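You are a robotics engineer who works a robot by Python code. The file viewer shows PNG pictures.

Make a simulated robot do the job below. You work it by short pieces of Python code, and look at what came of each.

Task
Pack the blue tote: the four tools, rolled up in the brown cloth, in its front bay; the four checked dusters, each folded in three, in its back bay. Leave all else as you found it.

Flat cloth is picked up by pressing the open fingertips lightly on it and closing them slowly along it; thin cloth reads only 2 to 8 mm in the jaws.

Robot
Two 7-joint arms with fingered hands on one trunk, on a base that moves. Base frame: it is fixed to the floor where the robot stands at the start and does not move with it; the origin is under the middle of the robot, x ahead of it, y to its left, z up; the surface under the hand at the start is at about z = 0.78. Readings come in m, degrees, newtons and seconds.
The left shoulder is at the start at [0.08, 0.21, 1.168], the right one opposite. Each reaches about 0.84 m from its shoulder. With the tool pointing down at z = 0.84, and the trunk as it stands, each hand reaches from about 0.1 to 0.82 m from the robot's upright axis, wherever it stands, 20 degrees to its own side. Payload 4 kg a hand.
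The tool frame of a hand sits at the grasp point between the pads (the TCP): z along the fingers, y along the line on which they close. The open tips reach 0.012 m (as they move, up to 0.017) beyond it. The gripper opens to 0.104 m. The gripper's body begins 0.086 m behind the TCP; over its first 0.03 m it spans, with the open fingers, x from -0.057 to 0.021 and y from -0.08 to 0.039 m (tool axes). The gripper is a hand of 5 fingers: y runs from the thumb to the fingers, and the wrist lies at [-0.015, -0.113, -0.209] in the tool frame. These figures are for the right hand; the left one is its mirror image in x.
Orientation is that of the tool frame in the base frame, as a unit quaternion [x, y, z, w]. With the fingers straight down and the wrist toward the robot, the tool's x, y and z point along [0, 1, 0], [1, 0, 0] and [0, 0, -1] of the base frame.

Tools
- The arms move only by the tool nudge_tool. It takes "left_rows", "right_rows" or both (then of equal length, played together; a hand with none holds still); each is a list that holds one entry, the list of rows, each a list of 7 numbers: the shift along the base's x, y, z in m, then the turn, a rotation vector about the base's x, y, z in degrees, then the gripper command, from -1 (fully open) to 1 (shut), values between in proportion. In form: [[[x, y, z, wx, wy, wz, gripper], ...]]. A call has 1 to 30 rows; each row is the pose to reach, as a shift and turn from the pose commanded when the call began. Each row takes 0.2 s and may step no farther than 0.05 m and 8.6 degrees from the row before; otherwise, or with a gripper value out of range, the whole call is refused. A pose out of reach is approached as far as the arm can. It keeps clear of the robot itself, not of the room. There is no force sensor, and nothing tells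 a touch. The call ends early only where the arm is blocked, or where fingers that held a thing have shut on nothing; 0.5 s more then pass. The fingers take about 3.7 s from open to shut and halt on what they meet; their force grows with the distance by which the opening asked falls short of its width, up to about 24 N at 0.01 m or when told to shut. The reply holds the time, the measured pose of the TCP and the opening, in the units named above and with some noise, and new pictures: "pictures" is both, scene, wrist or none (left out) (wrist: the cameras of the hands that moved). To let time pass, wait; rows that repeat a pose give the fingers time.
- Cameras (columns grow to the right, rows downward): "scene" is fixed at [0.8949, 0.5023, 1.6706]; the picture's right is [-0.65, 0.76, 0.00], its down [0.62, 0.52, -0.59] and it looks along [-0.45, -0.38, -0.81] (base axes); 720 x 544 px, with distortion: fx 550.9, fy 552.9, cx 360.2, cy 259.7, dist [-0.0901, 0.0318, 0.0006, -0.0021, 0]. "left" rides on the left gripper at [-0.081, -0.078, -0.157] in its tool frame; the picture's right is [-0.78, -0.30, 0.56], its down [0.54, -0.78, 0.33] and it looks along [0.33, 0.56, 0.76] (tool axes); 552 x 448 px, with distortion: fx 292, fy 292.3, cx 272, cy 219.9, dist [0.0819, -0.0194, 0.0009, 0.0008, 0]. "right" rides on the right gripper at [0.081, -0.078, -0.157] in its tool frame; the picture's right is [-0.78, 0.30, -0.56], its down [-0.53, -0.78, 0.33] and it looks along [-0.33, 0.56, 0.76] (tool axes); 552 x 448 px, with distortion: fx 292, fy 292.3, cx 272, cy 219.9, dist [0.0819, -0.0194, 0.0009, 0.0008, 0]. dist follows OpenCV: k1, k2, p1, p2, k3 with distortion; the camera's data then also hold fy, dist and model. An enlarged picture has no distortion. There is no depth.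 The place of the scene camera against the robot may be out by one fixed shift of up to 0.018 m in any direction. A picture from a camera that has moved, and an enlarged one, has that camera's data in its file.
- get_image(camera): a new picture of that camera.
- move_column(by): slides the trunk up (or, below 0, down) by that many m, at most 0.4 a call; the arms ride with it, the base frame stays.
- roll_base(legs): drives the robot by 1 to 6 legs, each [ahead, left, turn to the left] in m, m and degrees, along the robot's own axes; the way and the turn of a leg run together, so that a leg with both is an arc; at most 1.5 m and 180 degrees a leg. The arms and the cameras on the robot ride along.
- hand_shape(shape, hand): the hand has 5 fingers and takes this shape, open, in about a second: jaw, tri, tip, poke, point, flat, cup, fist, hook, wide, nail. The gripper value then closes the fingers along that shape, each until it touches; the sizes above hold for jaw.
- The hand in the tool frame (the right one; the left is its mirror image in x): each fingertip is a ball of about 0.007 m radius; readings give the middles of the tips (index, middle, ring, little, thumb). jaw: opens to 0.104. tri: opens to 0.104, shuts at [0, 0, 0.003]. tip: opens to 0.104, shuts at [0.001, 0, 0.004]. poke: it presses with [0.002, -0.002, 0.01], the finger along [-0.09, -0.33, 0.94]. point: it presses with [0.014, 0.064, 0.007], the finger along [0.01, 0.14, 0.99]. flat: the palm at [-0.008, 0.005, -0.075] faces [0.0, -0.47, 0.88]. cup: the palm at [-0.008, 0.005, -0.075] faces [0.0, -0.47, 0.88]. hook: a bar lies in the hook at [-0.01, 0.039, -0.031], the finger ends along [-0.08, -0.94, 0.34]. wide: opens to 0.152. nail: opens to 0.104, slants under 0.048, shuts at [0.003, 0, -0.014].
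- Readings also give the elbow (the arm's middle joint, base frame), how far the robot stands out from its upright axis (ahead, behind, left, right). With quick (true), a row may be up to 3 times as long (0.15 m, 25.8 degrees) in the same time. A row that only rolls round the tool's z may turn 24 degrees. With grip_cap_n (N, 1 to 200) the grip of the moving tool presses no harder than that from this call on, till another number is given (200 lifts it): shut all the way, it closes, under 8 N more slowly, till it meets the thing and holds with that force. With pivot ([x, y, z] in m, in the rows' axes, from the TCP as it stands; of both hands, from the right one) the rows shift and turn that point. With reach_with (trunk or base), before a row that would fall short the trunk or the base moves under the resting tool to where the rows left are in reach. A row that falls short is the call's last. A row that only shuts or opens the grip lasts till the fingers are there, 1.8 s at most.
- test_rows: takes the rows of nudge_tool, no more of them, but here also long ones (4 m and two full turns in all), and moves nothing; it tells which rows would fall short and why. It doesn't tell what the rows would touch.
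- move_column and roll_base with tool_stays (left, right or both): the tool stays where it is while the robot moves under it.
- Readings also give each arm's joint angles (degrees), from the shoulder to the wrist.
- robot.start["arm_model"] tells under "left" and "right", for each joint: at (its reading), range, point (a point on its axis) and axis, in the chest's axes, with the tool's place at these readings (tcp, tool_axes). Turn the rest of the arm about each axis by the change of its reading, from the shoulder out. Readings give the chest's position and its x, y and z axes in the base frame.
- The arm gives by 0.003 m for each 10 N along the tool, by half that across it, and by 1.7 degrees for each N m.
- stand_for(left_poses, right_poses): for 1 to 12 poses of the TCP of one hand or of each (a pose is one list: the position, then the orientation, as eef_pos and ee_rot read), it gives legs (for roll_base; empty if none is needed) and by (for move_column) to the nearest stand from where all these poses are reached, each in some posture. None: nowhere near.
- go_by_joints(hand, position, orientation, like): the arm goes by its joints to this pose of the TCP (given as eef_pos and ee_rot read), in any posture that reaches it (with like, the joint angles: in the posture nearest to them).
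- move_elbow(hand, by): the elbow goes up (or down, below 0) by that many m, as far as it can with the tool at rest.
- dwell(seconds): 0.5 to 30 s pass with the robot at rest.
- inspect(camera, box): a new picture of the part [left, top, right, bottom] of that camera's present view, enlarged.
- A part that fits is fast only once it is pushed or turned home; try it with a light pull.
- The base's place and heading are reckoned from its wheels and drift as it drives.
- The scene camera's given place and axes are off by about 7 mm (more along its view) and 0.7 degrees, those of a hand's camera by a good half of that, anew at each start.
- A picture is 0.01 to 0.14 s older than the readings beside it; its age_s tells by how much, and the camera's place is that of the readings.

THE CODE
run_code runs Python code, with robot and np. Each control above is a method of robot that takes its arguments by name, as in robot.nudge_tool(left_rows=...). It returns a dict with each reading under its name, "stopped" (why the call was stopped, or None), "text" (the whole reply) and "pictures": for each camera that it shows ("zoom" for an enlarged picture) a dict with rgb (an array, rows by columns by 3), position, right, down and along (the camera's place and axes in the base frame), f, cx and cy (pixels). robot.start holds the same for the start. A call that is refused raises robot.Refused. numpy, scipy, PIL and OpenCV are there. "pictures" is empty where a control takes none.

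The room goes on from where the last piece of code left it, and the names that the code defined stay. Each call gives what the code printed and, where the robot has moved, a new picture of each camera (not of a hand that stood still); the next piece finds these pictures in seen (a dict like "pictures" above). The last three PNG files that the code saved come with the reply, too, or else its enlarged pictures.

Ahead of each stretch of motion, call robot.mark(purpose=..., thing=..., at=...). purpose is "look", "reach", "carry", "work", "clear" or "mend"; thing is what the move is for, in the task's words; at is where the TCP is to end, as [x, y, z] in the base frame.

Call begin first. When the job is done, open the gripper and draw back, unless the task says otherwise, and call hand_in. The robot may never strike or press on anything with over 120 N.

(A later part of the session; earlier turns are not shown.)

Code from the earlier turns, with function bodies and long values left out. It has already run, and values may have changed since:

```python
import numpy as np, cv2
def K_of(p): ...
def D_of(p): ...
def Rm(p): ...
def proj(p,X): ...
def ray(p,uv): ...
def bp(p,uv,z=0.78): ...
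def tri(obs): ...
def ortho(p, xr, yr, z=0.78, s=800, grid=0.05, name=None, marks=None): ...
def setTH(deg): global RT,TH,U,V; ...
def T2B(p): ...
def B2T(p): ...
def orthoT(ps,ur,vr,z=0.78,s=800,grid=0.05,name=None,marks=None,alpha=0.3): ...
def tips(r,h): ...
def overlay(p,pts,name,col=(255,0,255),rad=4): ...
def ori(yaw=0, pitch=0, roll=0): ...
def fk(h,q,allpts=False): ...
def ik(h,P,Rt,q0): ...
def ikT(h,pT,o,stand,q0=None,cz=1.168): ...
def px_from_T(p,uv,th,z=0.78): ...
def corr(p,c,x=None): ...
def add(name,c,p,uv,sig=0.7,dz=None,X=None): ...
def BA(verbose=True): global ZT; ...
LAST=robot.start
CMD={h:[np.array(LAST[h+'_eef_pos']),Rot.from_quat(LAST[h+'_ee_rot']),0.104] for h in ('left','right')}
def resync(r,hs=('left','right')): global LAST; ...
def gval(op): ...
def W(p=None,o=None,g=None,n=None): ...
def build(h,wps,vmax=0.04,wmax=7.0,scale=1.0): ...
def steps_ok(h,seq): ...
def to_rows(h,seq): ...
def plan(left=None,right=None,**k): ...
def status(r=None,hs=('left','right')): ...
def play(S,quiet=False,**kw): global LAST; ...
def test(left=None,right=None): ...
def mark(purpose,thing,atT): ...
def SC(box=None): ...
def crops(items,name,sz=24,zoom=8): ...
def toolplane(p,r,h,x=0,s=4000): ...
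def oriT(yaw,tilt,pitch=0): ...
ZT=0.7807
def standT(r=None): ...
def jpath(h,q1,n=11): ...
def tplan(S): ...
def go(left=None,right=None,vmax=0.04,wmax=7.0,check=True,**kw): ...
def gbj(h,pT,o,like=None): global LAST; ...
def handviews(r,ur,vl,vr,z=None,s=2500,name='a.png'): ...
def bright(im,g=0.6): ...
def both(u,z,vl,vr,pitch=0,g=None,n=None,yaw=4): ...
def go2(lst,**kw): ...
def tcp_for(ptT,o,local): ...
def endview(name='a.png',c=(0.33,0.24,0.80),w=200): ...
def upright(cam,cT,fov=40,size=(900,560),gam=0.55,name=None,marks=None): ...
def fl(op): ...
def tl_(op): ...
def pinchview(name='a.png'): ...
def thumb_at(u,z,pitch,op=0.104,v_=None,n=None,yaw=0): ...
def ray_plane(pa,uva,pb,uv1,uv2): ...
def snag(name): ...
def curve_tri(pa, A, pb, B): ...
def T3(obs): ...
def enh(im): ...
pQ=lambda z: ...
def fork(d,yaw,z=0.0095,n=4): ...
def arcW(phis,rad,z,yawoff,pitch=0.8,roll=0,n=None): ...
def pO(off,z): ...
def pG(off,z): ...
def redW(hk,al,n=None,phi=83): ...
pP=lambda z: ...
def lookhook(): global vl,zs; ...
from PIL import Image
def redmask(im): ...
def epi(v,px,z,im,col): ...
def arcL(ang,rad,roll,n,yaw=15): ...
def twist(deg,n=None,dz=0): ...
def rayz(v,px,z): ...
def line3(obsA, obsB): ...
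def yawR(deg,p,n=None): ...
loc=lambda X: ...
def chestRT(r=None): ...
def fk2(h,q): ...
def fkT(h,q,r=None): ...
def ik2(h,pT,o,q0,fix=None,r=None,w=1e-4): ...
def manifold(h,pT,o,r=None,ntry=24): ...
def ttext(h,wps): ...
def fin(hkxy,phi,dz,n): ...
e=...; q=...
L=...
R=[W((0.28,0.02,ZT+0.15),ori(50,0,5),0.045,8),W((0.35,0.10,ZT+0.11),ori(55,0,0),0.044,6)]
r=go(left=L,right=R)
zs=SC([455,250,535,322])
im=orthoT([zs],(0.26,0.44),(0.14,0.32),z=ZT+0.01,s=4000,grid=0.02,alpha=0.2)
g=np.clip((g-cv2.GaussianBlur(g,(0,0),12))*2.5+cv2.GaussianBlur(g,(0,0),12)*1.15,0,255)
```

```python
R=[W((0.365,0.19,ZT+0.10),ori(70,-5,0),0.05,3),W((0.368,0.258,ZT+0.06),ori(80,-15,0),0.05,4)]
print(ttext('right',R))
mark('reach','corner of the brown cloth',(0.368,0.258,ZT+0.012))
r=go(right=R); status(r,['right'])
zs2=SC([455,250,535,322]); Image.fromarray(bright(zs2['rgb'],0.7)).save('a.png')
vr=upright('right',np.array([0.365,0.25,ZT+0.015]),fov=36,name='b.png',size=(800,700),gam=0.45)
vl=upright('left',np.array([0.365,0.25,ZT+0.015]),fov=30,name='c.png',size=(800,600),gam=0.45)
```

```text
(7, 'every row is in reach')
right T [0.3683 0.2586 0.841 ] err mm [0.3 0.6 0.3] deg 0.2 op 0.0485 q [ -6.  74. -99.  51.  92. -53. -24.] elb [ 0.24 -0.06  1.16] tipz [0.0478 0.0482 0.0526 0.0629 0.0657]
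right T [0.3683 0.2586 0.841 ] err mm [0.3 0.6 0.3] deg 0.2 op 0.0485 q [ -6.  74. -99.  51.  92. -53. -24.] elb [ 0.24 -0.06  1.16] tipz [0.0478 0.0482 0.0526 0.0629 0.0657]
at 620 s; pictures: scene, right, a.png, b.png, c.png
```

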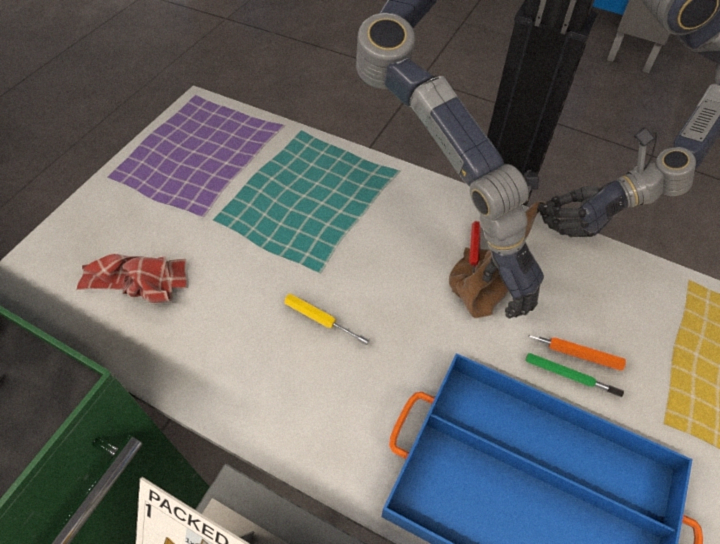

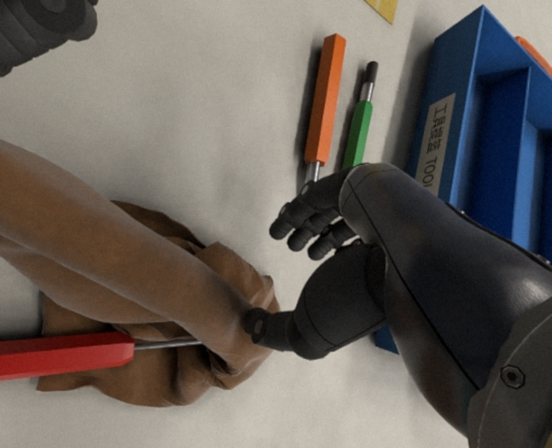

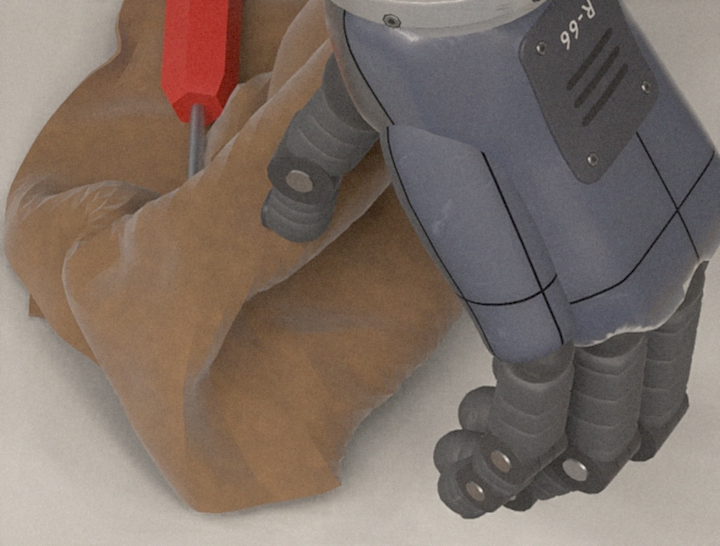

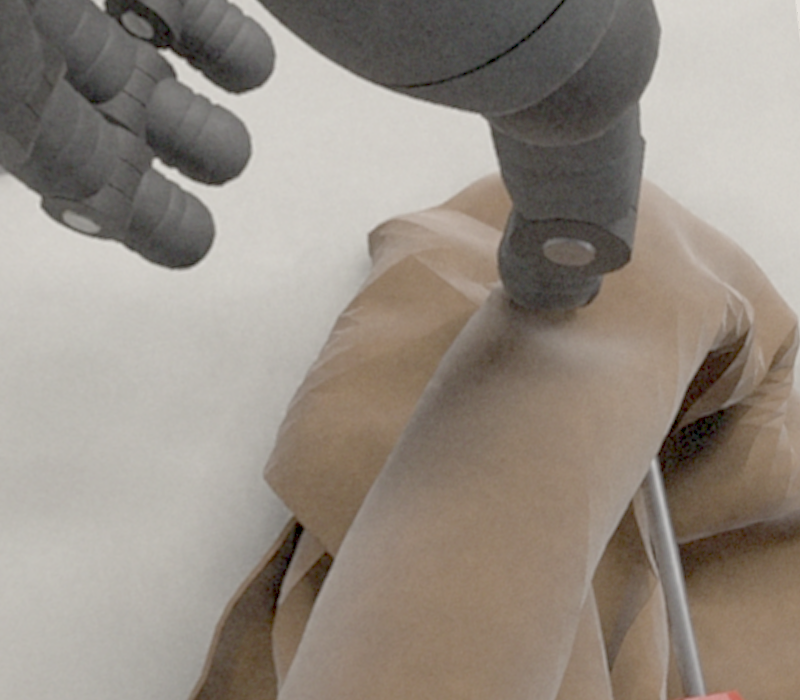

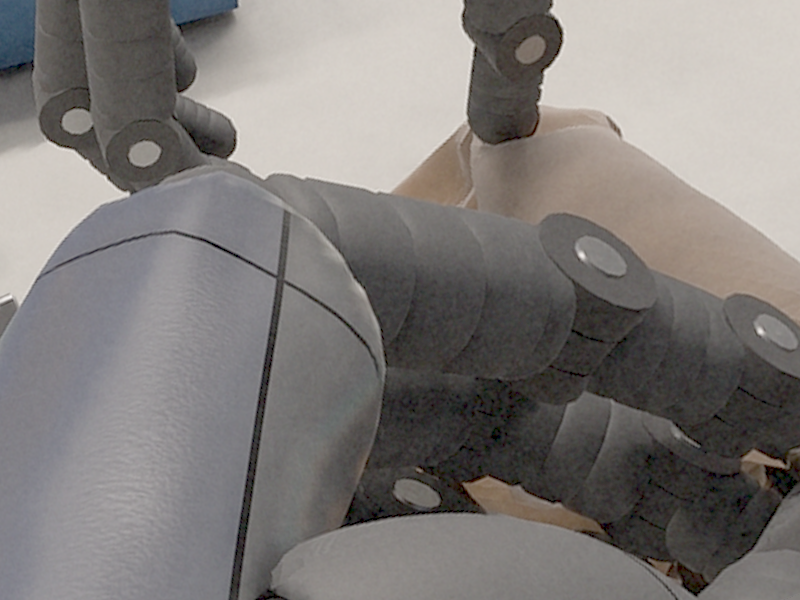

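```python
print(T3([(zs2,(340,487)),(vr,(370,235))]),T3([(zs,(460,290)),(vr,(265,475))]),T3([(zs2,(388,395)),(vr,(340,320))]),T3([(zs2,(345,430)),(vr,(412,257))]))
print(B2T(tips(LAST,'right'))-[0,0,ZT])
```

```text
(array([0.3923, 0.2614, 0.0072]), array([0.0008, 0.0008])) (array([0.3342, 0.2696, 0.0237]), array([0.0002, 0.0002])) (array([0.3682, 0.2631, 0.0175]), array([0.0009, 0.0009])) (array([0.3834, 0.2543, 0.0179]), array([0.0037, 0.0037]))
[[0.3685 0.2887 0.0478]
 [0.3847 0.2865 0.0482]
 [0.4008 0.2842 0.0526]
 [0.4156 0.2873 0.0629]
 [0.3623 0.2264 0.0657]]
at 620 s; pictures: none, as the robot has not moved
```

```python
oN=ori(80,-26,0)
R=[W((0.362,0.264,ZT+0.045),oN,0.034,3),W((0.361,0.259,ZT+0.0225),oN,0.032,3),W((0.361,0.254,ZT+0.017),oN,0.0,8)]
print(ttext('right',R))
r=go(right=R,grip_cap_n=16); status(r,['right'])
zs2=SC([455,250,535,322]); Image.fromarray(bright(zs2['rgb'],0.7)).save('a.png')
vr=upright('right',np.array([0.365,0.25,ZT+0.015]),fov=36,name='b.png',size=(800,700),gam=0.45)
```

```text
(14, 'every row is in reach')
right T [0.3612 0.254  0.7979] err mm [ 0.2 -0.   0.2] deg 0.3 op 0.0067 q [-18.  71. -99.  36.  91. -59. -26.] elb [ 0.23 -0.    1.14] tipz [0.0087 0.0128 0.0147 0.0249 0.0178]
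right T [0.3612 0.254  0.7979] err mm [ 0.2 -0.   0.2] deg 0.3 op 0.0067 q [-18.  71. -99.  36.  91. -59. -26.] elb [ 0.23 -0.    1.14] tipz [0.0087 0.0128 0.0147 0.0249 0.0178]
at 624 s; pictures: scene, right, a.png, b.png
```

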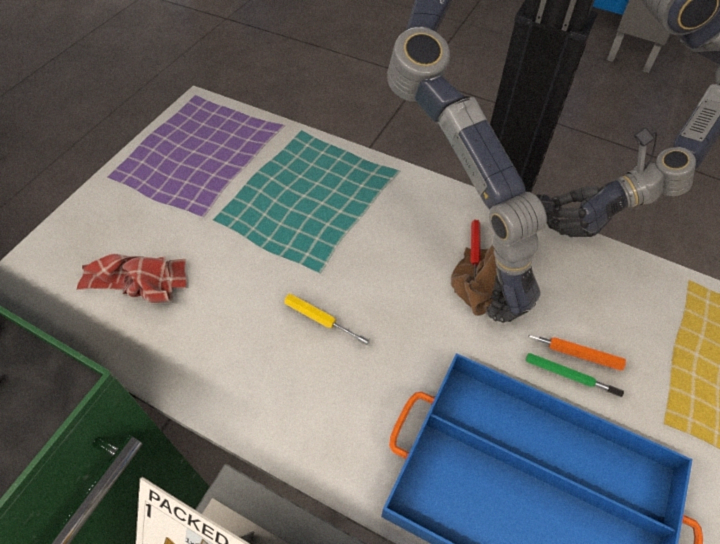

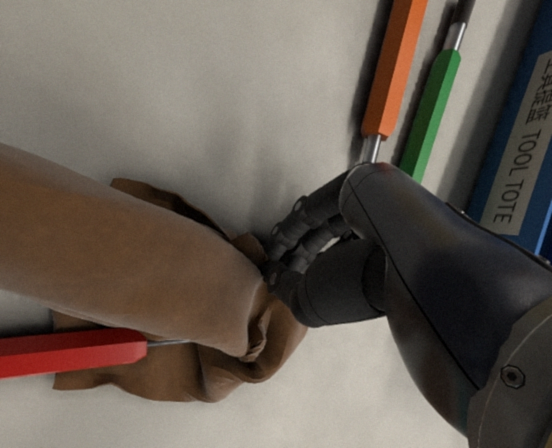

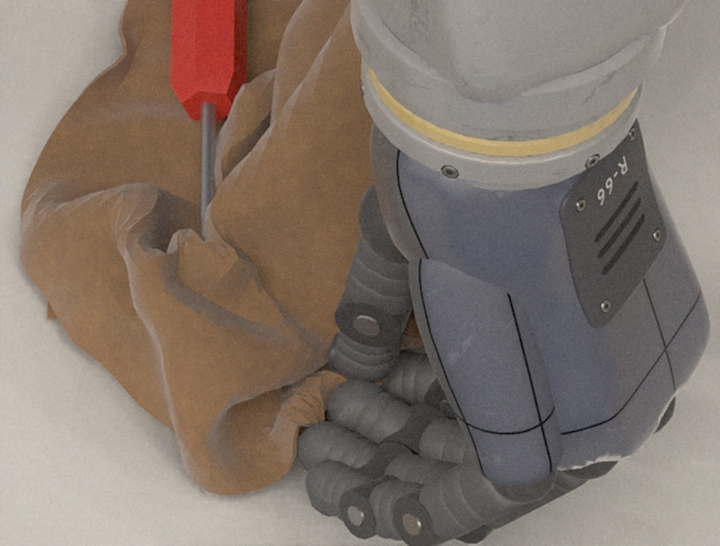

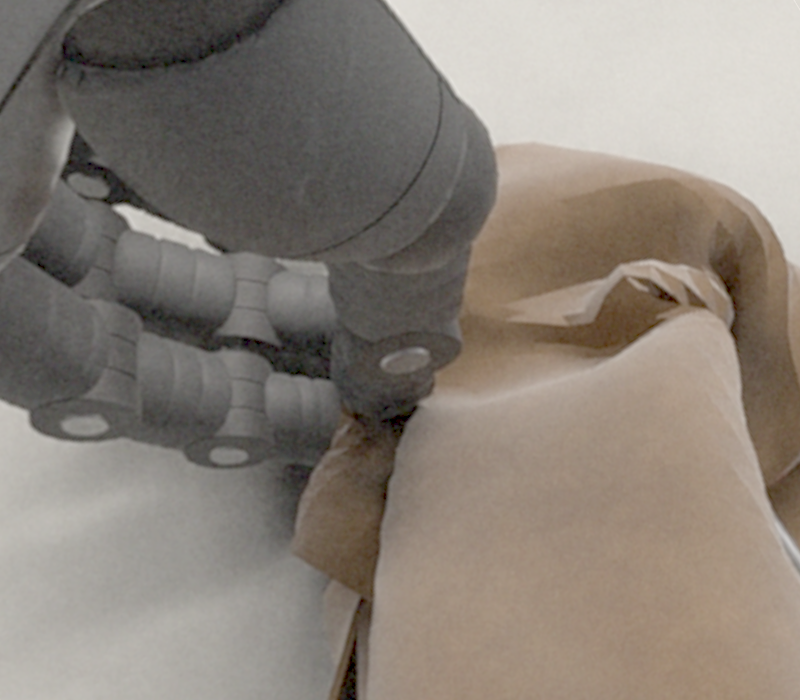

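```python
R=[W((0.36,0.25,ZT+0.06),ori(75,-20,3),0.0,3),W((0.345,0.18,ZT+0.16),ori(48,-6,22),0.0,5),W((0.31,0.10,ZT+0.25),ori(15,0,48),0.0,6)]
L=[W((0.21,0.285,ZT+0.15),ori(0,0,-62),0.0,3),W((0.25,0.305,ZT+0.20),ori(0,0,-60),0.0,5),W((0.30,0.29,ZT+0.25),ori(0,0,-55),0.0,6)]
print(ttext('left',L),ttext('right',R))
mark('work','brown cloth',R[-1]['p'])
r=go(left=L,right=R); status(r)
zs=SC([410,130,590,310]); Image.fromarray(bright(zs['rgb'],0.7)).save('a.png')
```

```text
(14, 'every row is in reach') (17, 'every row is in reach')
left T [0.2997 0.2908 1.0306] err mm [-0.3  0.8 -0.1] deg 0.3 op 0.0041 q [-87. -50.  88. 117.  86. -51.  30.] elb [-0.08  0.58  1.04] tipz [0.2536 0.2388 0.2267 0.2222 0.2499]
right T [0.3104 0.0996 1.0314] err mm [ 0.4 -0.4  0.7] deg 0.4 op 0.0037 q [ 63.  73. -97. 113.  84. -33.  47.] elb [ 0.07 -0.34  1.15] tipz [0.2518 0.2415 0.2304 0.2269 0.2501]
left T [0.2997 0.2908 1.0306] err mm [-0.3  0.8 -0.1] deg 0.3 op 0.0041 q [-87. -50.  88. 117.  86. -51.  30.] elb [-0.08  0.58  1.04] tipz [0.2536 0.2388 0.2267 0.2222 0.2499]
right T [0.3104 0.0996 1.0314] err mm [ 0.4 -0.4  0.7] deg 0.4 op 0.0037 q [ 63.  73. -97. 113.  84. -33.  47.] elb [ 0.07 -0.34  1.15] tipz [0.2518 0.2415 0.2304 0.2269 0.2501]
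at 629 s; pictures: scene, right, left, a.png
```

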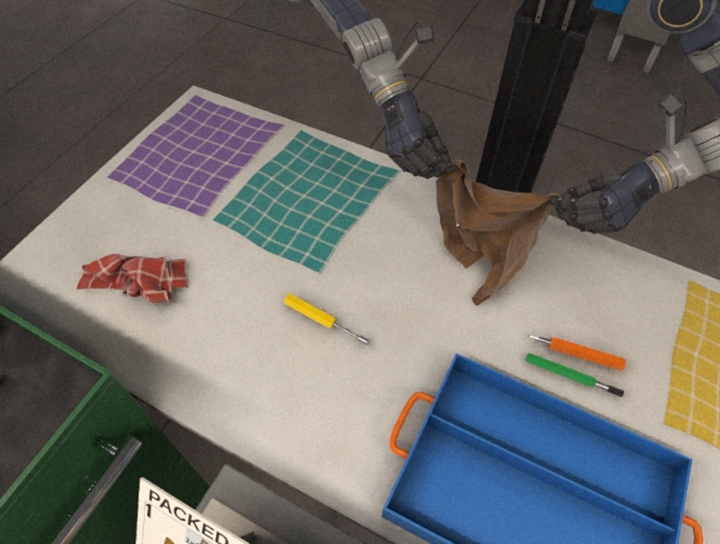

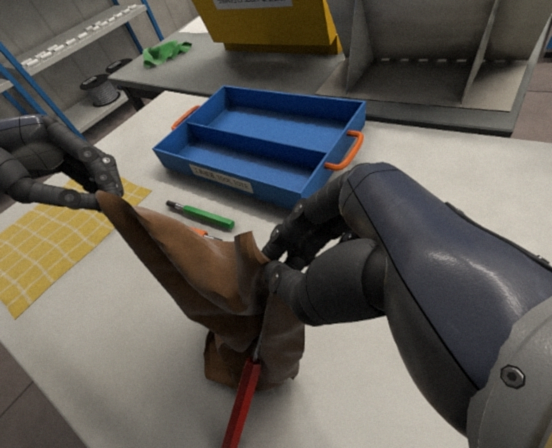

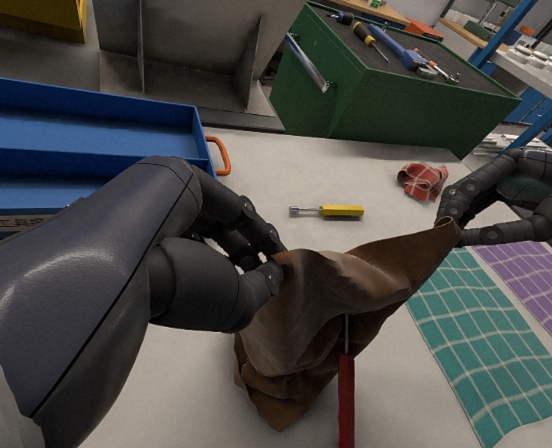

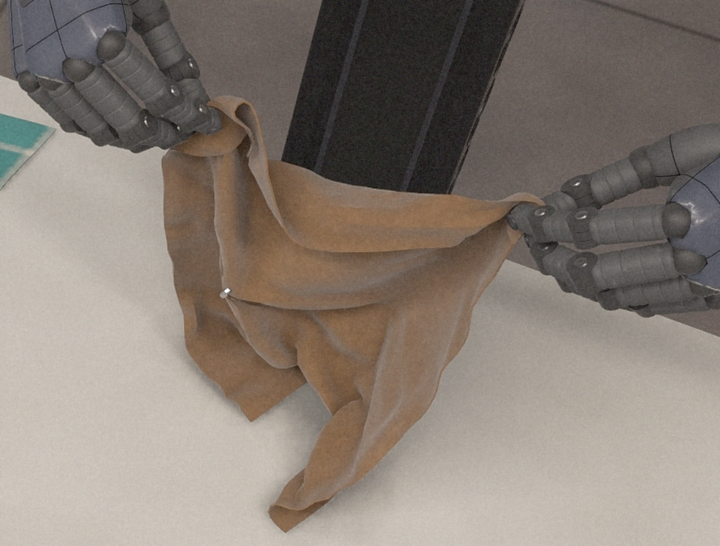

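```python
L=[W((0.305,0.275,ZT+0.31),ori(0,12,-48),0.0,4),W((0.31,0.255,ZT+0.375),ori(0,25,-42),0.0,5)]
R=[W((0.31,0.06,ZT+0.31),ori(6,12,46),0.0,4),W((0.31,0.018,ZT+0.375),ori(0,25,42),0.0,5)]
print(ttext('left',L),ttext('right',R))
for h,w in (('left',L[-1]),('right',R[-1])):
    m=manifold(h,np.array(w['p']),w['o'],ntry=8)
```

```text
(9, 'left hand would fall short: row 9 (row 9: joint 1, 2 at its end (1 is at the shoulder); short by 0.007 m and 1.0 degrees; another posture of the arm reaches the last pose; with reach_with the robot looks for a place from which the rows are in reach)') (9, 'every row is in reach')
[ 75. 100. -89. 140.  29. -45. 125.] margin 7.0 elb [0.01 0.64 1.29]
[  51.   36.  -50.  140. -148.   84. -119.] margin 7.0 elb [0.04 0.48 0.99]
[  26.   26.  -23.  140. -153.   92. -132.] margin 7.0 elb [0.05 0.41 0.96]
[ -5.  25.  10. 140.  21. -97.  36.] margin 7.0 elb [0.06 0.34 0.96]
[-13.  25.  19. 140.  19. -99.  32.] margin 7.0 elb [0.06 0.32 0.96]
[-65. 118.  96. 140. 147.  82. 112.] margin 6.0 elb [0.05 0.1  1.38]
[ 76. 100. -89. 140.  29. -45. 125.] margin 7.0 elb [ 0.01 -0.36  1.29]
[  52.   36.  -50.  140. -147.   84. -119.] margin 7.0 elb [ 0.04 -0.21  0.99]
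[  27.   26.  -23.  140. -153.   92. -133.] margin 7.0 elb [ 0.05 -0.13  0.96]
[ -4.  25.  10. 140.  22. -98.  35.] margin 7.0 elb [ 0.06 -0.06  0.96]
[-13.  26.  19. 140.  20. -99.  32.] margin 7.0 elb [ 0.06 -0.04  0.96]
[-64. 119.  96. 140. 146.  82. 111.] margin 5.0 elb [0.05 0.17 1.38]
at 629 s; pictures: scene
```

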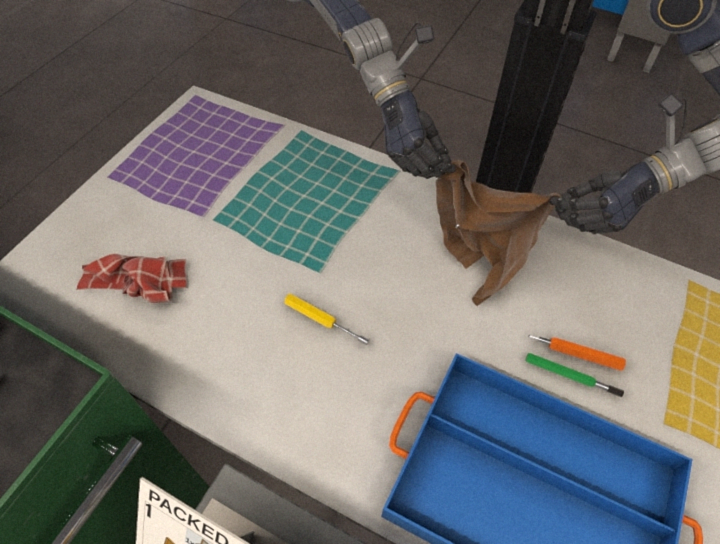

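```python
def laypath(sg,du,top,vtop,vend):
    # sg=-1 left, +1 right
    y0,p0,r0=top
    return [W((0.155+du,vtop,ZT+0.375),ori(sg*y0,p0,sg*r0),0.0,6),
            W((0.145+du,vtop,ZT+0.33),ori(sg*y0,p0,sg*r0),0.0,2),
            W((0.30+du,vend,ZT+0.185),ori(sg*(y0+4)/2,(p0+30)/2,sg*(r0+12)/2),0.0,7),
            W((0.468+du,vend,ZT+0.02),ori(sg*4,30,sg*12),0.0,8)]
for top in [(0,0,60),(-15,0,65),(0,10,60),(10,0,65),(0,25,55),(-10,20,50)]:
    print(top,ttext('left',laypath(-1,0.15,top,0.255,0.255)),ttext('right',laypath(1,0.15,top,0.018,0.018)))
```

```text
(0, 0, 60) (23, 'left hand would fall short: row 13, 14, 15, 16, 17, 18, 19, 20, 21, 22, 23 (row 13: joint 1 at its end (1 is at the shoulder); short by 0.03 m and 4.0 degrees; another posture of the arm reaches the last pose; with reach_with the robot looks for a place from w') (23, 'every row is in reach')
(-15, 0, 65) (23, 'left hand would fall short: row 13, 14, 15, 16, 17, 18, 19, 20, 21, 22, 23 (row 13: joint 1 at its end (1 is at the shoulder); short by 0.009 m and 1.0 degrees; another posture of the arm reaches the last pose; with reach_with the robot looks for a place from ') (23, 'every row is in reach')
(0, 10, 60) (23, 'left hand would fall short: row 13, 14, 15, 16, 17, 18, 19, 20, 21, 22, 23 (row 13: joint 1 at its end (1 is at the shoulder); short by 0.006 m and 1.0 degrees; another posture of the arm reaches the last pose; with reach_with the robot looks for a place from ') (23, 'every row is in reach')
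(10, 0, 65) (23, 'left hand would fall short: row 13, 14, 15, 16, 17, 18, 19, 20, 21, 22, 23 (row 13: joint 1 at its end (1 is at the shoulder); short by 0.034 m and 6.0 degrees; another posture of the arm reaches the last pose; with reach_with the robot looks for a place from ') (23, 'every row is in reach')
(0, 25, 55) (23, 'left hand would fall short: row 14, 15, 16, 17, 18, 19, 20, 21, 22, 23 (row 14: joint 1 at its end (1 is at the shoulder); short by 0.018 m and 2.0 degrees; another posture of the arm reaches the last pose; with reach_with the robot looks for a place from whic') (27, 'every row is in reach')
(-10, 20, 50) (23, 'left hand would fall short: row 6, 13, 14, 15, 16, 17, 18, 19, 20, 21, 22, 23 (row 6: joint 1, 2 at its end (1 is at the shoulder); short by 0.007 m and 1.0 degrees; another posture of the arm reaches the last pose; with reach_with the robot looks for a place ') (27, 'every row is in reach')
at 629 s; pictures: scene
```

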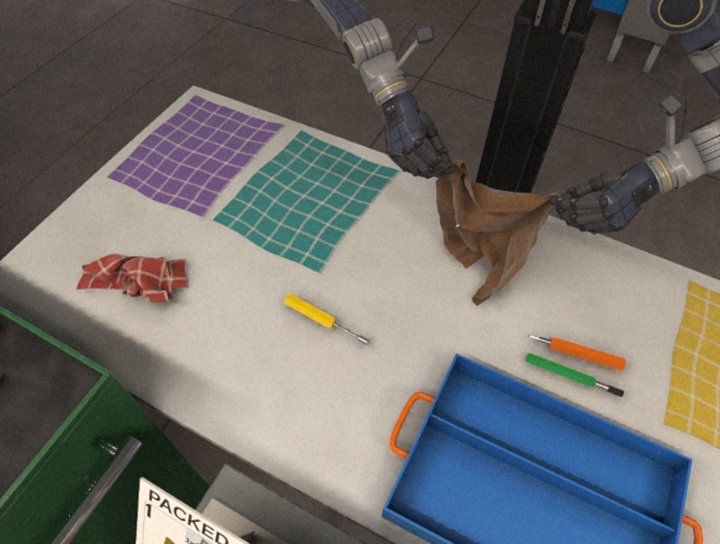

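```python
mark('work','brown cloth',B2T(CMD['left'][0]))
r=robot.move_elbow(hand='left',by=-0.11); LAST=r; print(r['stopped']); status(r)
for top in [(0,0,60),(0,25,45),(0,15,55)]:
    print(top,ttext('left',laypath(-1,0.15,top,0.255,0.255)),ttext('right',laypath(1,0.15,top,0.018,0.018)))
```

```text
None
left T [0.2995 0.2899 1.0306] err mm [-0.5 -0.1 -0.1] deg 0.2 op 0.0041 q [-104.  -17.  125.  117.   68.  -84.   22.] elb [-0.05  0.43  0.95] tipz [0.2535 0.2388 0.2266 0.2221 0.2499]
right T [0.3106 0.0994 1.0313] err mm [ 0.6 -0.6  0.6] deg 0.3 op 0.0037 q [ 63.  73. -97. 113.  84. -33.  47.] elb [ 0.07 -0.34  1.15] tipz [0.2517 0.2414 0.2303 0.2269 0.25  ]
(0, 0, 60) (23, 'left hand would fall short: row 13, 14, 15, 16, 17, 18, 19, 20, 21, 22, 23 (row 13: joint 1 at its end (1 is at the shoulder); short by 0.03 m and 4.0 degrees; another posture of the arm reaches the last pose; with reach_with the robot looks for a place from w') (23, 'every row is in reach')
(0, 25, 45) (23, 'left hand would fall short: row 14, 15, 16, 17, 18, 19, 20, 21, 22, 23 (row 14: joint 1 at its end (1 is at the shoulder); short by 0.035 m and 3.0 degrees; another posture of the arm reaches the last pose; with reach_with the robot looks for a place from whic') (27, 'every row is in reach')
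(0, 15, 55) (23, 'left hand would fall short: row 13, 14, 15, 16, 17, 18, 19, 20, 21, 22, 23 (row 13: joint 1 at its end (1 is at the shoulder); short by 0.006 m and 1.0 degrees; another posture of the arm reaches the last pose; with reach_with the robot looks for a place from ') (23, 'every row is in reach')
at 631 s; pictures: scene
```

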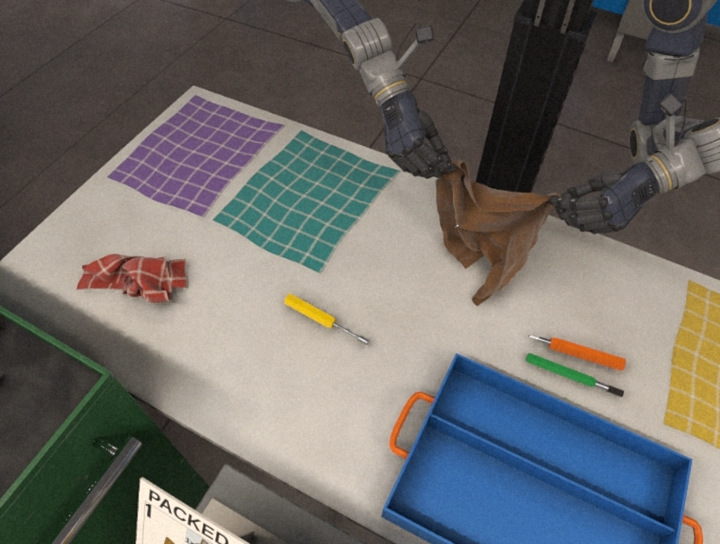

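```python
q0=np.array(LAST['left_joint angles']); pRn=B2T(np.array(LAST['right_eef_pos']))
for tp,to in [((0.30,0.29,ZT+0.25),ori(0,0,-55)),((0.31,0.28,ZT+0.29),ori(0,5,-55)),((0.33,0.28,ZT+0.27),ori(0,10,-50))]:
  for q1 in (-40,-10,20):
    q,e=ik2('left',np.array(tp),to,np.array([q1,5,15-q1,120,55,-90,20.]),fix=(0,q1))
    P=np.array([fkT('left',q0*(1-s)+q*s)[0] for s in np.linspace(0,1,9)])
    print(np.round(tp,2),q.round(),round(e,4),'dev',(P-np.linspace(P[0],P[-1],9))[4].round(3),'dist',np.linalg.norm(P-pRn,axis=1).round(3).max(),np.linalg.norm(P-pRn,axis=1).round(3).min())
```

```text
[0.3  0.29 1.03] [ -39.   32.   82.  118.   36. -115.   -4.] 0.0412 dev [-0.037 -0.013 -0.06 ] dist 0.2 0.18
[0.3  0.29 1.03] [ -10.   14.   42.  116.   53. -103.   12.] 0.0 dev [-0.036 -0.021 -0.049] dist 0.194 0.173
[0.3  0.29 1.03] [ 20.  11.   8. 116.  59. -97.  16.] 0.0 dev [-0.036 -0.03  -0.043] dist 0.193 0.163
[0.31 0.28 1.07] [ -39.   38.   79.  123.   31. -115.   -0.] 0.0302 dev [-0.039 -0.024 -0.067] dist 0.192 0.159
[0.31 0.28 1.07] [ -10.   18.   39.  122.   50. -101.   19.] 0.0 dev [-0.037 -0.028 -0.052] dist 0.19 0.157
[0.31 0.28 1.07] [ 20.  14.   5. 122.  56. -94.  24.] 0.0 dev [-0.035 -0.037 -0.043] dist 0.19 0.148
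[0.33 0.28 1.05] [ -40.   26.   71.  122.   34. -101.    4.] 0.0001 dev [-0.036 -0.019 -0.058] dist 0.191 0.163
[0.33 0.28 1.05] [-10.  13.  33. 122.  45. -91.  17.] 0.0 dev [-0.036 -0.023 -0.052] dist 0.19 0.16
[0.33 0.28 1.05] [ 20.  11.   0. 122.  48. -86.  21.] 0.0 dev [-0.036 -0.032 -0.047] dist 0.19 0.152
at 631 s; pictures: none, as the robot has not moved
```

```python
mark('work','brown cloth',(0.31,0.28,ZT+0.29))
r=gbj('left',np.array((0.31,0.28,ZT+0.29)),ori(0,5,-55),like=[20,14,5,122,56,-94,24])
for top in [(0,0,60),(0,25,45),(0,15,55)]:
    print(top,ttext('left',laypath(-1,0.15,top,0.255,0.255)),ttext('right',laypath(1,0.15,top,0.018,0.018)))
```

```text
Traceback (most recent call last):
  File "code242", line 2, in <module>
    r=gbj('left',np.array((0.31,0.28,ZT+0.29)),ori(0,5,-55),like=[20,14,5,122,56,-94,24])
  File "code36", line 3, in gbj
    r=robot.go_by_joints(hand=h,position=[float(x) for x in T2B(pT)],orientation=[float(x) for x in o.as_quat()],**({} if like is None else dict(like=[float(x) for x in like])))
Refused: it found no way there; nothing moved
at 631 s; pictures: scene
```

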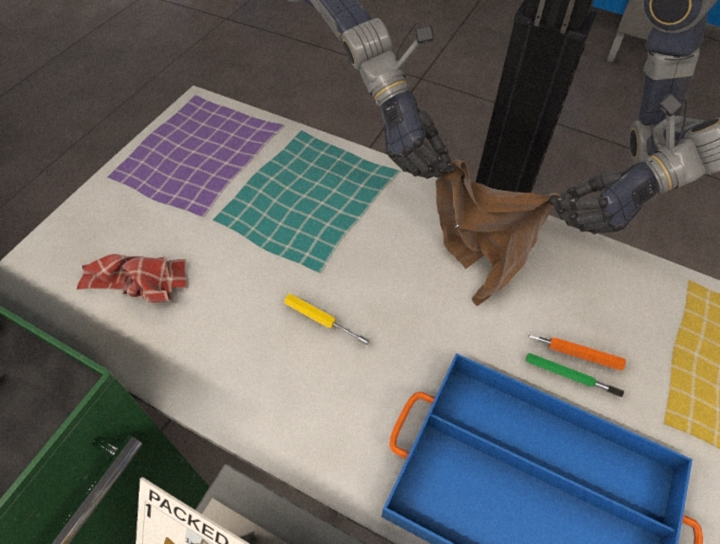

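```python
done=False
for tp,to in [((0.32,0.305,ZT+0.30),ori(0,5,-55)),((0.34,0.31,ZT+0.30),ori(0,10,-55)),((0.33,0.31,ZT+0.32),ori(0,10,-55))]:
    for q1 in (20,45,0):
        q,e=ik2('left',np.array(tp),to,np.array([q1,15,15-q1,120,55,-90,20.]),fix=(0,q1))
        P=np.array([fkT('left',q0*(1-s)+q*s)[0] for s in np.linspace(0,1,9)]); d=np.linalg.norm(P-pRn,axis=1)
        if d.max()>0.228 or e>0.005: print('skip',d.max(),e); continue
        try:
            r=gbj('left',np.array(tp),to,like=q); done=True; break
        except robot.Refused as ex: print(tp,q.round(),ex)
    if done: break
```

```text
(0.32, 0.305, 1.0807) [ 20.  19.  10. 118.  57. -99.  23.] it found no way there; nothing moved
(0.32, 0.305, 1.0807) [ 45.  20. -19. 118.  63. -91.  27.] it found no way there; nothing moved
(0.32, 0.305, 1.0807) [   0.   22.   33.  118.   52. -105.   19.] it found no way there; nothing moved
(0.34, 0.31, 1.0807) [ 20.  18.   8. 118.  55. -92.  22.] it found no way there; nothing moved
(0.34, 0.31, 1.0807) [ 45.  19. -20. 118.  60. -85.  27.] it found no way there; nothing moved
(0.34, 0.31, 1.0807) [  0.  21.  31. 118.  50. -98.  18.] it found no way there; nothing moved
(0.33, 0.31, 1.1007) [ 20.  21.   9. 120.  55. -96.  26.] it found no way there; nothing moved
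(0.33, 0.31, 1.1007) [ 45.  22. -19. 120.  61. -88.  31.] it found no way there; nothing moved
(0.33, 0.31, 1.1007) [   0.   24.   33.  120.   50. -102.   21.] it found no way there; nothing moved
at 631 s; pictures: scene
```

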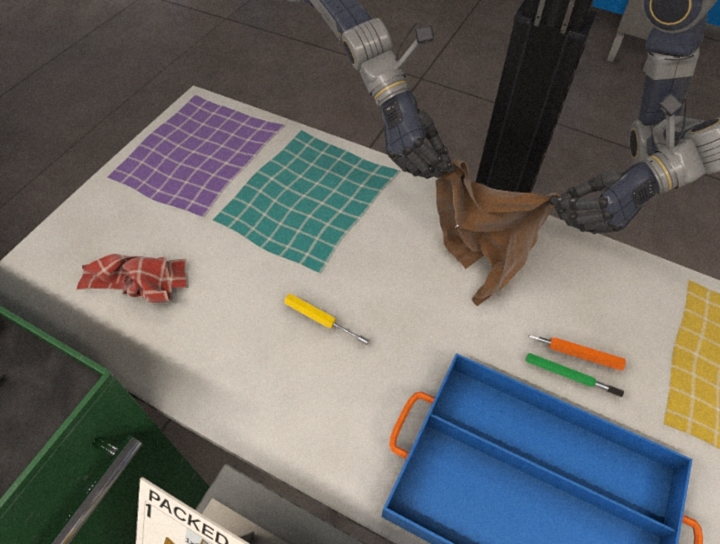

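```python
def lay2(sg,du,top,v,first=None):
    y0,p0,r0=top
    return ([first] if first else [])+[W((0.155+du,v,ZT+0.375),ori(y0,p0,sg*r0),0.0,5),
            W((0.145+du,v,ZT+0.33),ori(y0,p0,sg*r0),0.0,2),
            W((0.30+du,v,ZT+0.185),ori((y0+sg*4)/2,(p0+30)/2,sg*(r0+12)/2),0.0,7),
            W((0.468+du,v,ZT+0.02),ori(sg*4,30,sg*12),0.0,8)]
for v in (0.21,0.17):
  for top in [(15,0,68),(25,0,60),(20,15,50),(25,25,40)]:
    print(v,top,ttext('left',lay2(-1,0.15,top,v,W((0.32,v+0.02,ZT+0.29),ori(top[0],top[1]/2,-60),0.0,4)))[1][:150])
```

```text
0.21 (15, 0, 68) left hand would fall short: row 15, 16, 17, 18, 19, 20, 21, 22, 23, 24, 25, 26 (row 15: joint 1 at its end (1 is at the shoulder); short by 0.006 m an
0.21 (25, 0, 60) left hand would fall short: row 7, 8, 9, 10, 11, 12, 13, 14, 16, 17, 18, 19, 20, 21, 22, 23, 24, 25, 26, 27, 28, 29, 30 (row 7: joint 1 at its end (1 
0.21 (20, 15, 50) every row is in reach
0.21 (25, 25, 40) every row is in reach
0.17 (15, 0, 68) left hand would fall short: row 5, 6, 7, 8, 9, 10, 14, 15, 16, 17, 18, 19, 20, 21, 22, 23, 24, 25, 26 (row 5: joint 1 at its end (1 is at the shoulder
0.17 (25, 0, 60) every row is in reach
0.17 (20, 15, 50) every row is in reach
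0.17 (25, 25, 40) every row is in reach
at 631 s; pictures: scene
```

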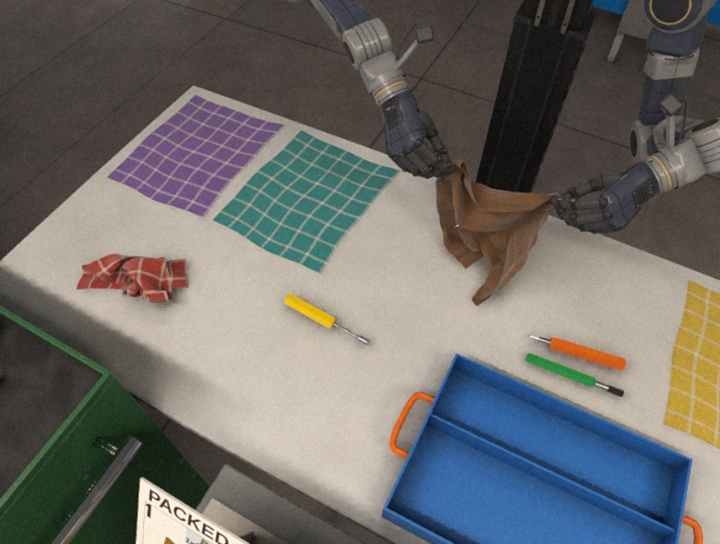

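```python
L=lay2(-1,0.15,(20,15,50),0.21,W((0.32,0.23,ZT+0.29),ori(20,7.5,-60),0.0,4))[:2]
Rf=lay2(1,0.15,(0,15,50),-0.025,W((0.32,0.015,ZT+0.29),ori(7,7.5,50),0.0,4)); print(ttext('right',Rf)); R=Rf[:2]
mark('work','brown cloth',L[-1]['p'])
r=go(left=L,right=R); status(r)
zs=SC([370,80,570,280]); Image.fromarray(bright(zs['rgb'],0.7)).save('a.png')
```

```text
(26, 'every row is in reach')
left T [0.3048 0.2094 1.155 ] err mm [-0.2 -0.6 -0.7] deg 0.2 op 0.0041 q [-75.  43.  57. 141. -25. -90.  28.] elb [-0.01  0.16  1.01] tipz [0.3791 0.3648 0.3531 0.3505 0.3745]
right T [ 0.3051 -0.0248  1.1561] err mm [0.1 0.2 0.4] deg 0.2 op 0.0037 q [ 92.  82. -81. 132.  76. -37.  71.] elb [-0.07 -0.37  1.19] tipz [0.3785 0.3668 0.3551 0.3513 0.375 ]
left T [0.3048 0.2094 1.155 ] err mm [-0.2 -0.6 -0.7] deg 0.2 op 0.0041 q [-75.  43.  57. 141. -25. -90.  28.] elb [-0.01  0.16  1.01] tipz [0.3791 0.3648 0.3531 0.3505 0.3745]
right T [ 0.3051 -0.0248  1.1561] err mm [0.1 0.2 0.4] deg 0.2 op 0.0037 q [ 92.  82. -81. 132.  76. -37.  71.] elb [-0.07 -0.37  1.19] tipz [0.3785 0.3668 0.3551 0.3513 0.375 ]
at 635 s; pictures: scene, right, left, a.png
```

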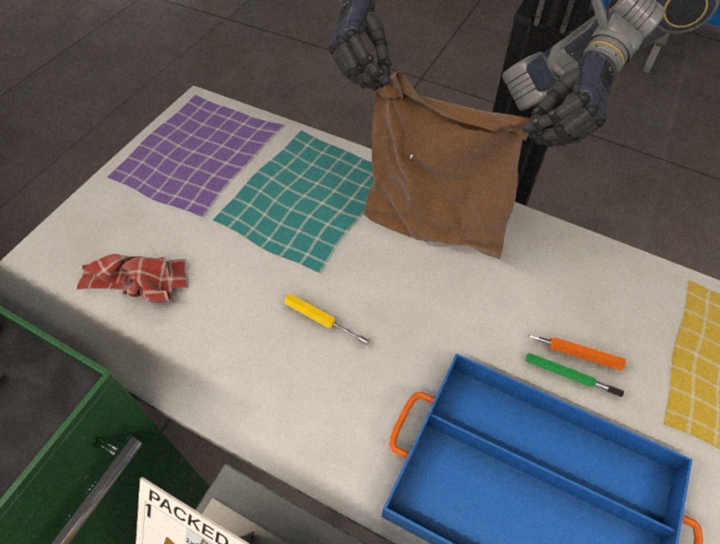

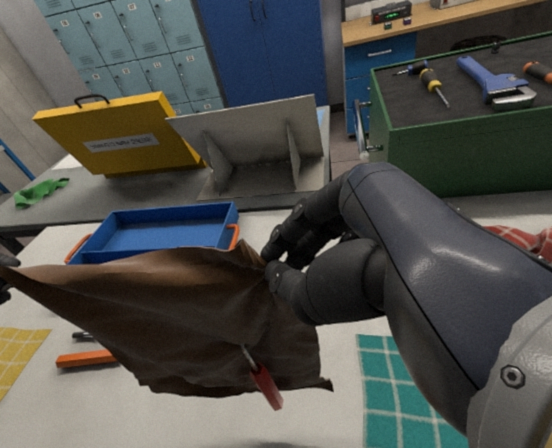

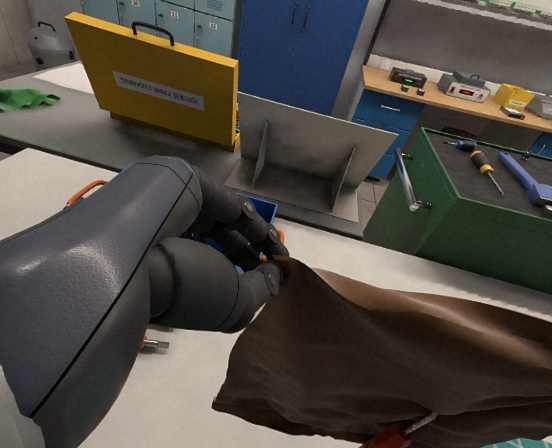

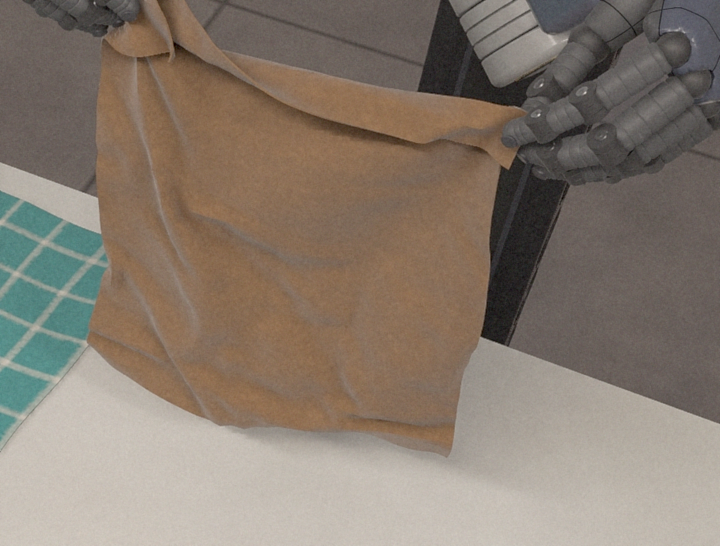

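```python
mark('work','brown cloth',(0.16,0.255,ZT+0.375))
r=robot.roll_base(legs=[[-0.15,0.045,0]]); resync(r); print(r['stopped'],r['robot x, y, heading'],standT(r)); status(r)
zs=SC([400,50,620,260]); Image.fromarray(bright(zs['rgb'],0.7)).save('a.png')
pr_=corr(robot.get_image(camera='right')['pictures']['right'],'right'); Image.fromarray(bright(pr_['rgb'],0.6)).save('b.png')
```

```text
None [-0.3147, 0.1155, 13.0] ((np.float64(-0.27748956354422705), np.float64(0.18147270352324169)), np.float64(1.2381))
left T [0.1533 0.2522 1.1558] err mm [0. 0. 0.] deg 0.0 op 0.0041 q [-75.  43.  57. 141. -26. -90.  28.] elb [-0.17  0.2   1.01] tipz [0.3798 0.3656 0.3539 0.3513 0.3753]
right T [0.1525 0.0179 1.1562] err mm [0. 0. 0.] deg 0.0 op 0.0037 q [ 92.  82. -81. 132.  76. -37.  71.] elb [-0.23 -0.32  1.19] tipz [0.3791 0.3669 0.3552 0.3513 0.3751]
at 639 s; pictures: scene, right, left, a.png, b.png
```

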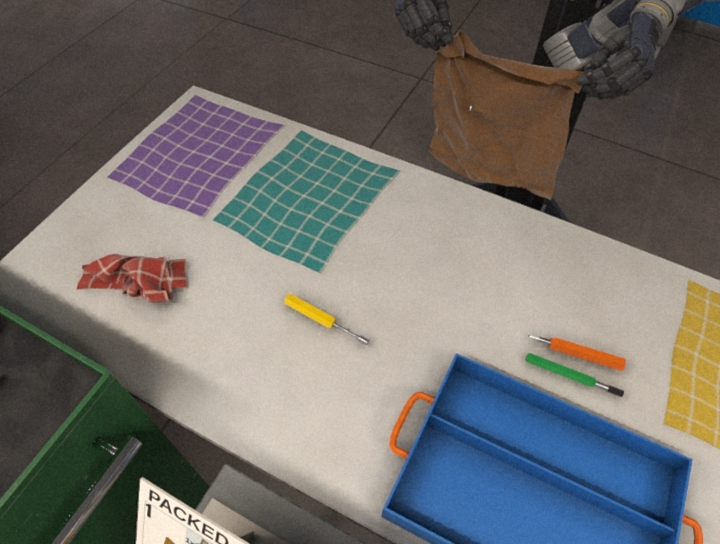

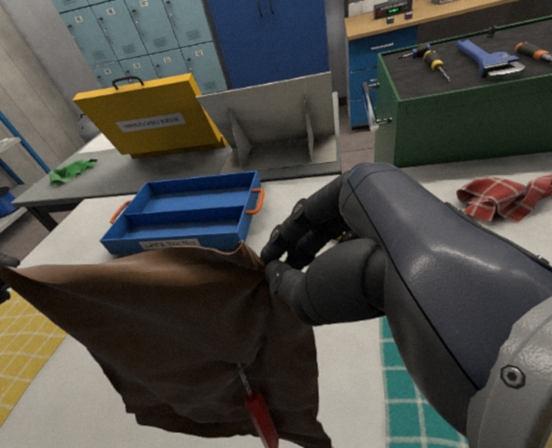

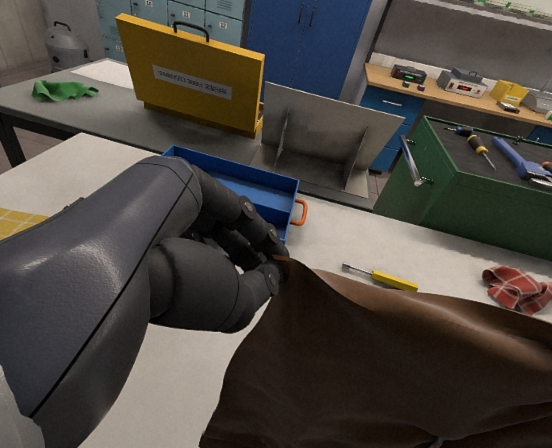

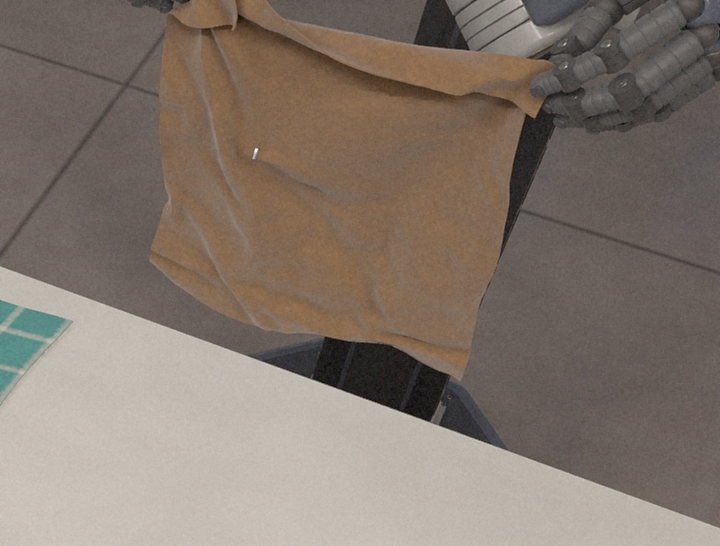

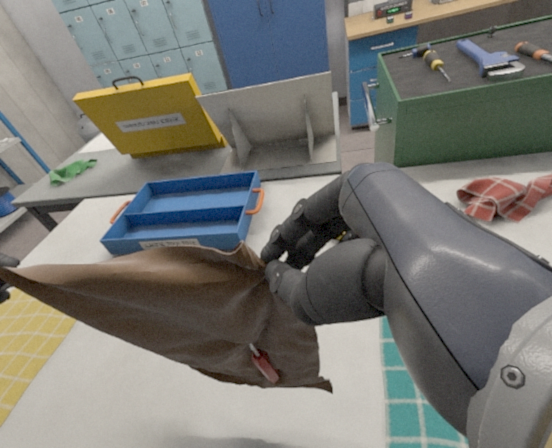

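```python
def rayu(v,px,u):
    o_=B2T(np.array(v['position'])); a=B2T(np.array(v['along'])+(px[0]-v['cx'])/v['f']*np.array(v['right'])+(px[1]-v['cy'])/v['f']*np.array(v['down']))
    return o_+(u-o_[0])/a[0]*a
for px in [(150,260),(463,380),(270,330),(256,153),(540,115)]: print(px,(rayu(zs,px,0.153)-[0,0,ZT]).round(3))
print(T3([(zs,(150,260)),(pr_,(332,392))]))
for i in range(4):
    p_=corr(robot.get_image(camera='right')['pictures']['right'],'right'); im=p_['rgb'].astype(int)[330:448,200:330]
    m=(im[...,0]>1.9*im[...,1])&(im[...,0]>45)&(im[...,0]>1.9*im[...,2]); ys,xs=np.nonzero(m); print(len(ys), (xs[ys.argmax()]+200,ys.max()+330) if len(ys) else None)
```

```text
(150, 260) [0.153 0.018 0.127]
(463, 380) [0.153 0.279 0.118]
(270, 330) [0.153 0.126 0.099]
(256, 153) [0.153 0.085 0.258]
(540, 115) [0.153 0.258 0.352]
(array([0.1641, 0.0091, 0.1344]), array([0.0115, 0.0115]))
350 (np.int64(266), np.int64(400))
325 (np.int64(267), np.int64(404))
417 (np.int64(268), np.int64(412))
336 (np.int64(268), np.int64(402))
at 643 s; pictures: none, as the robot has not moved
```

```python
ps=SC(); pr_=corr(robot.get_image(camera='right')['pictures']['right'],'right'); pl_=corr(robot.get_image(camera='left')['pictures']['left'],'left')
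Image.fromarray(cv2.resize(ps['rgb'][20:230,400:620],None,fx=3,fy=3,interpolation=cv2.INTER_CUBIC)).save('a.png')
Image.fromarray(cv2.resize(bright(pr_['rgb'],0.5)[230:448,0:360],None,fx=2.5,fy=2.5,interpolation=cv2.INTER_CUBIC)).save('b.png')
Image.fromarray(cv2.resize(bright(pl_['rgb'],0.5)[230:448,170:552],None,fx=2.5,fy=2.5,interpolation=cv2.INTER_CUBIC)).save('c.png')
```

```text
at 647 s; pictures: a.png, b.png, c.png
```

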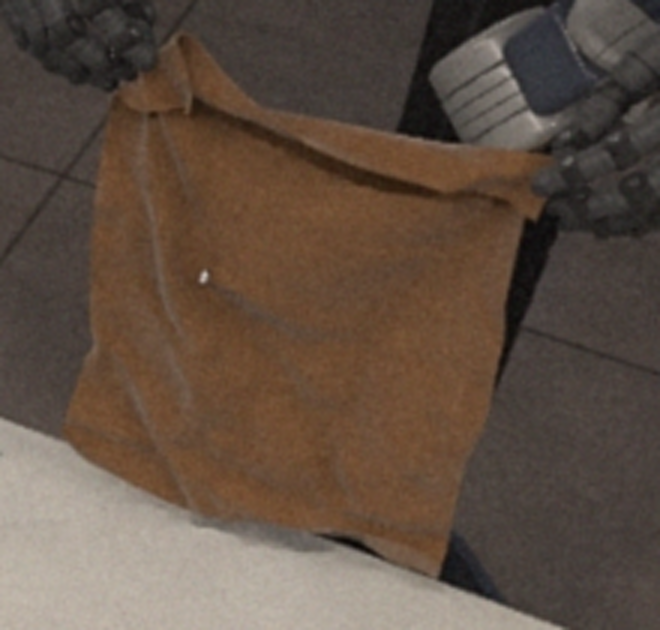

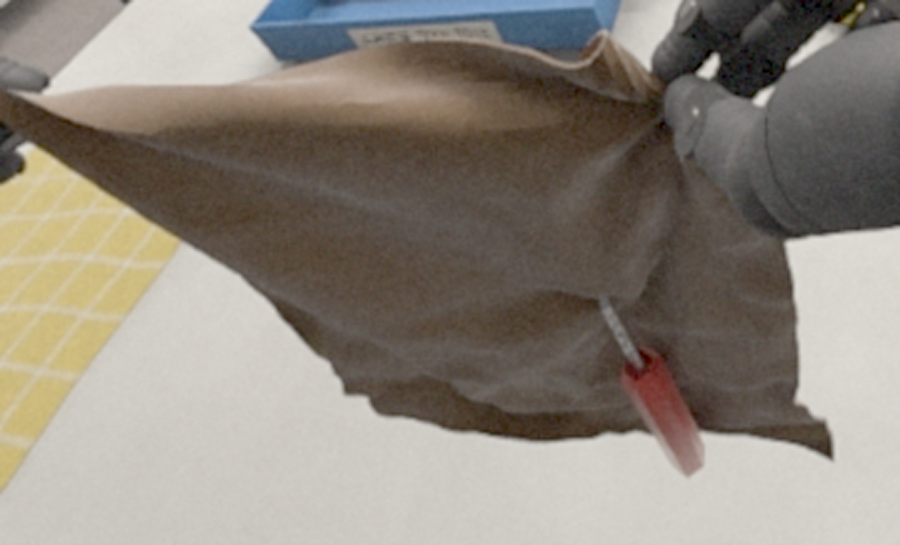

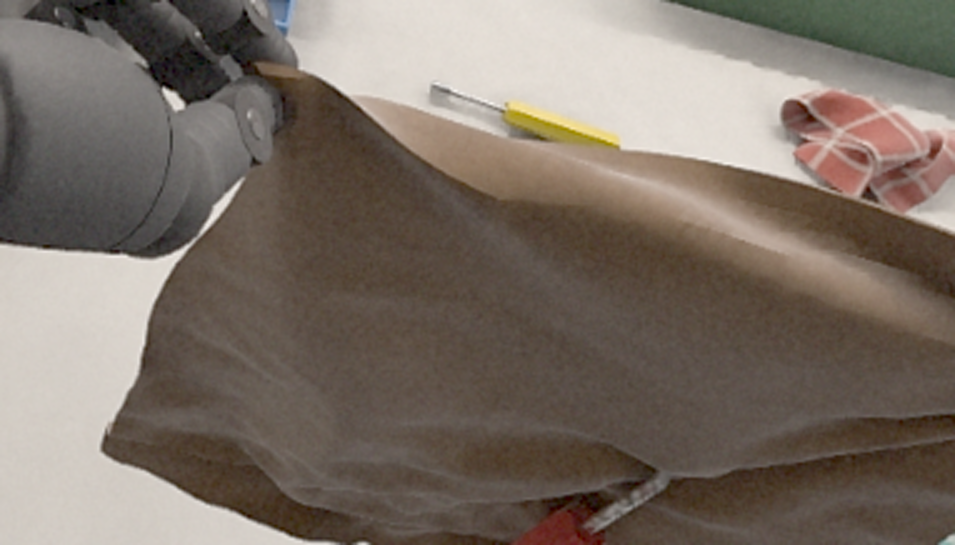

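```python
print(T3([(ps,(421,164)),(pr_,(333,413))]),T3([(ps,(546.7,212.3)),(pl_,(211,410))]),T3([(pr_,(138,387)),(pl_,(211,410))]),T3([(ps,(468,112)),(pr_,(241,349)),(pl_,(437,420))]))
```

```text
(array([0.1625, 0.0027, 0.0794]), array([0.0013, 0.0013])) (array([0.1651, 0.278 , 0.0791]), array([0.0031, 0.0031])) (array([0.1605, 0.2736, 0.1096]), array([0.0044, 0.0044])) (array([0.1591, 0.0793, 0.2461]), array([0.0019, 0.0011, 0.0015]))
at 647 s; pictures: none, as the robot has not moved
```

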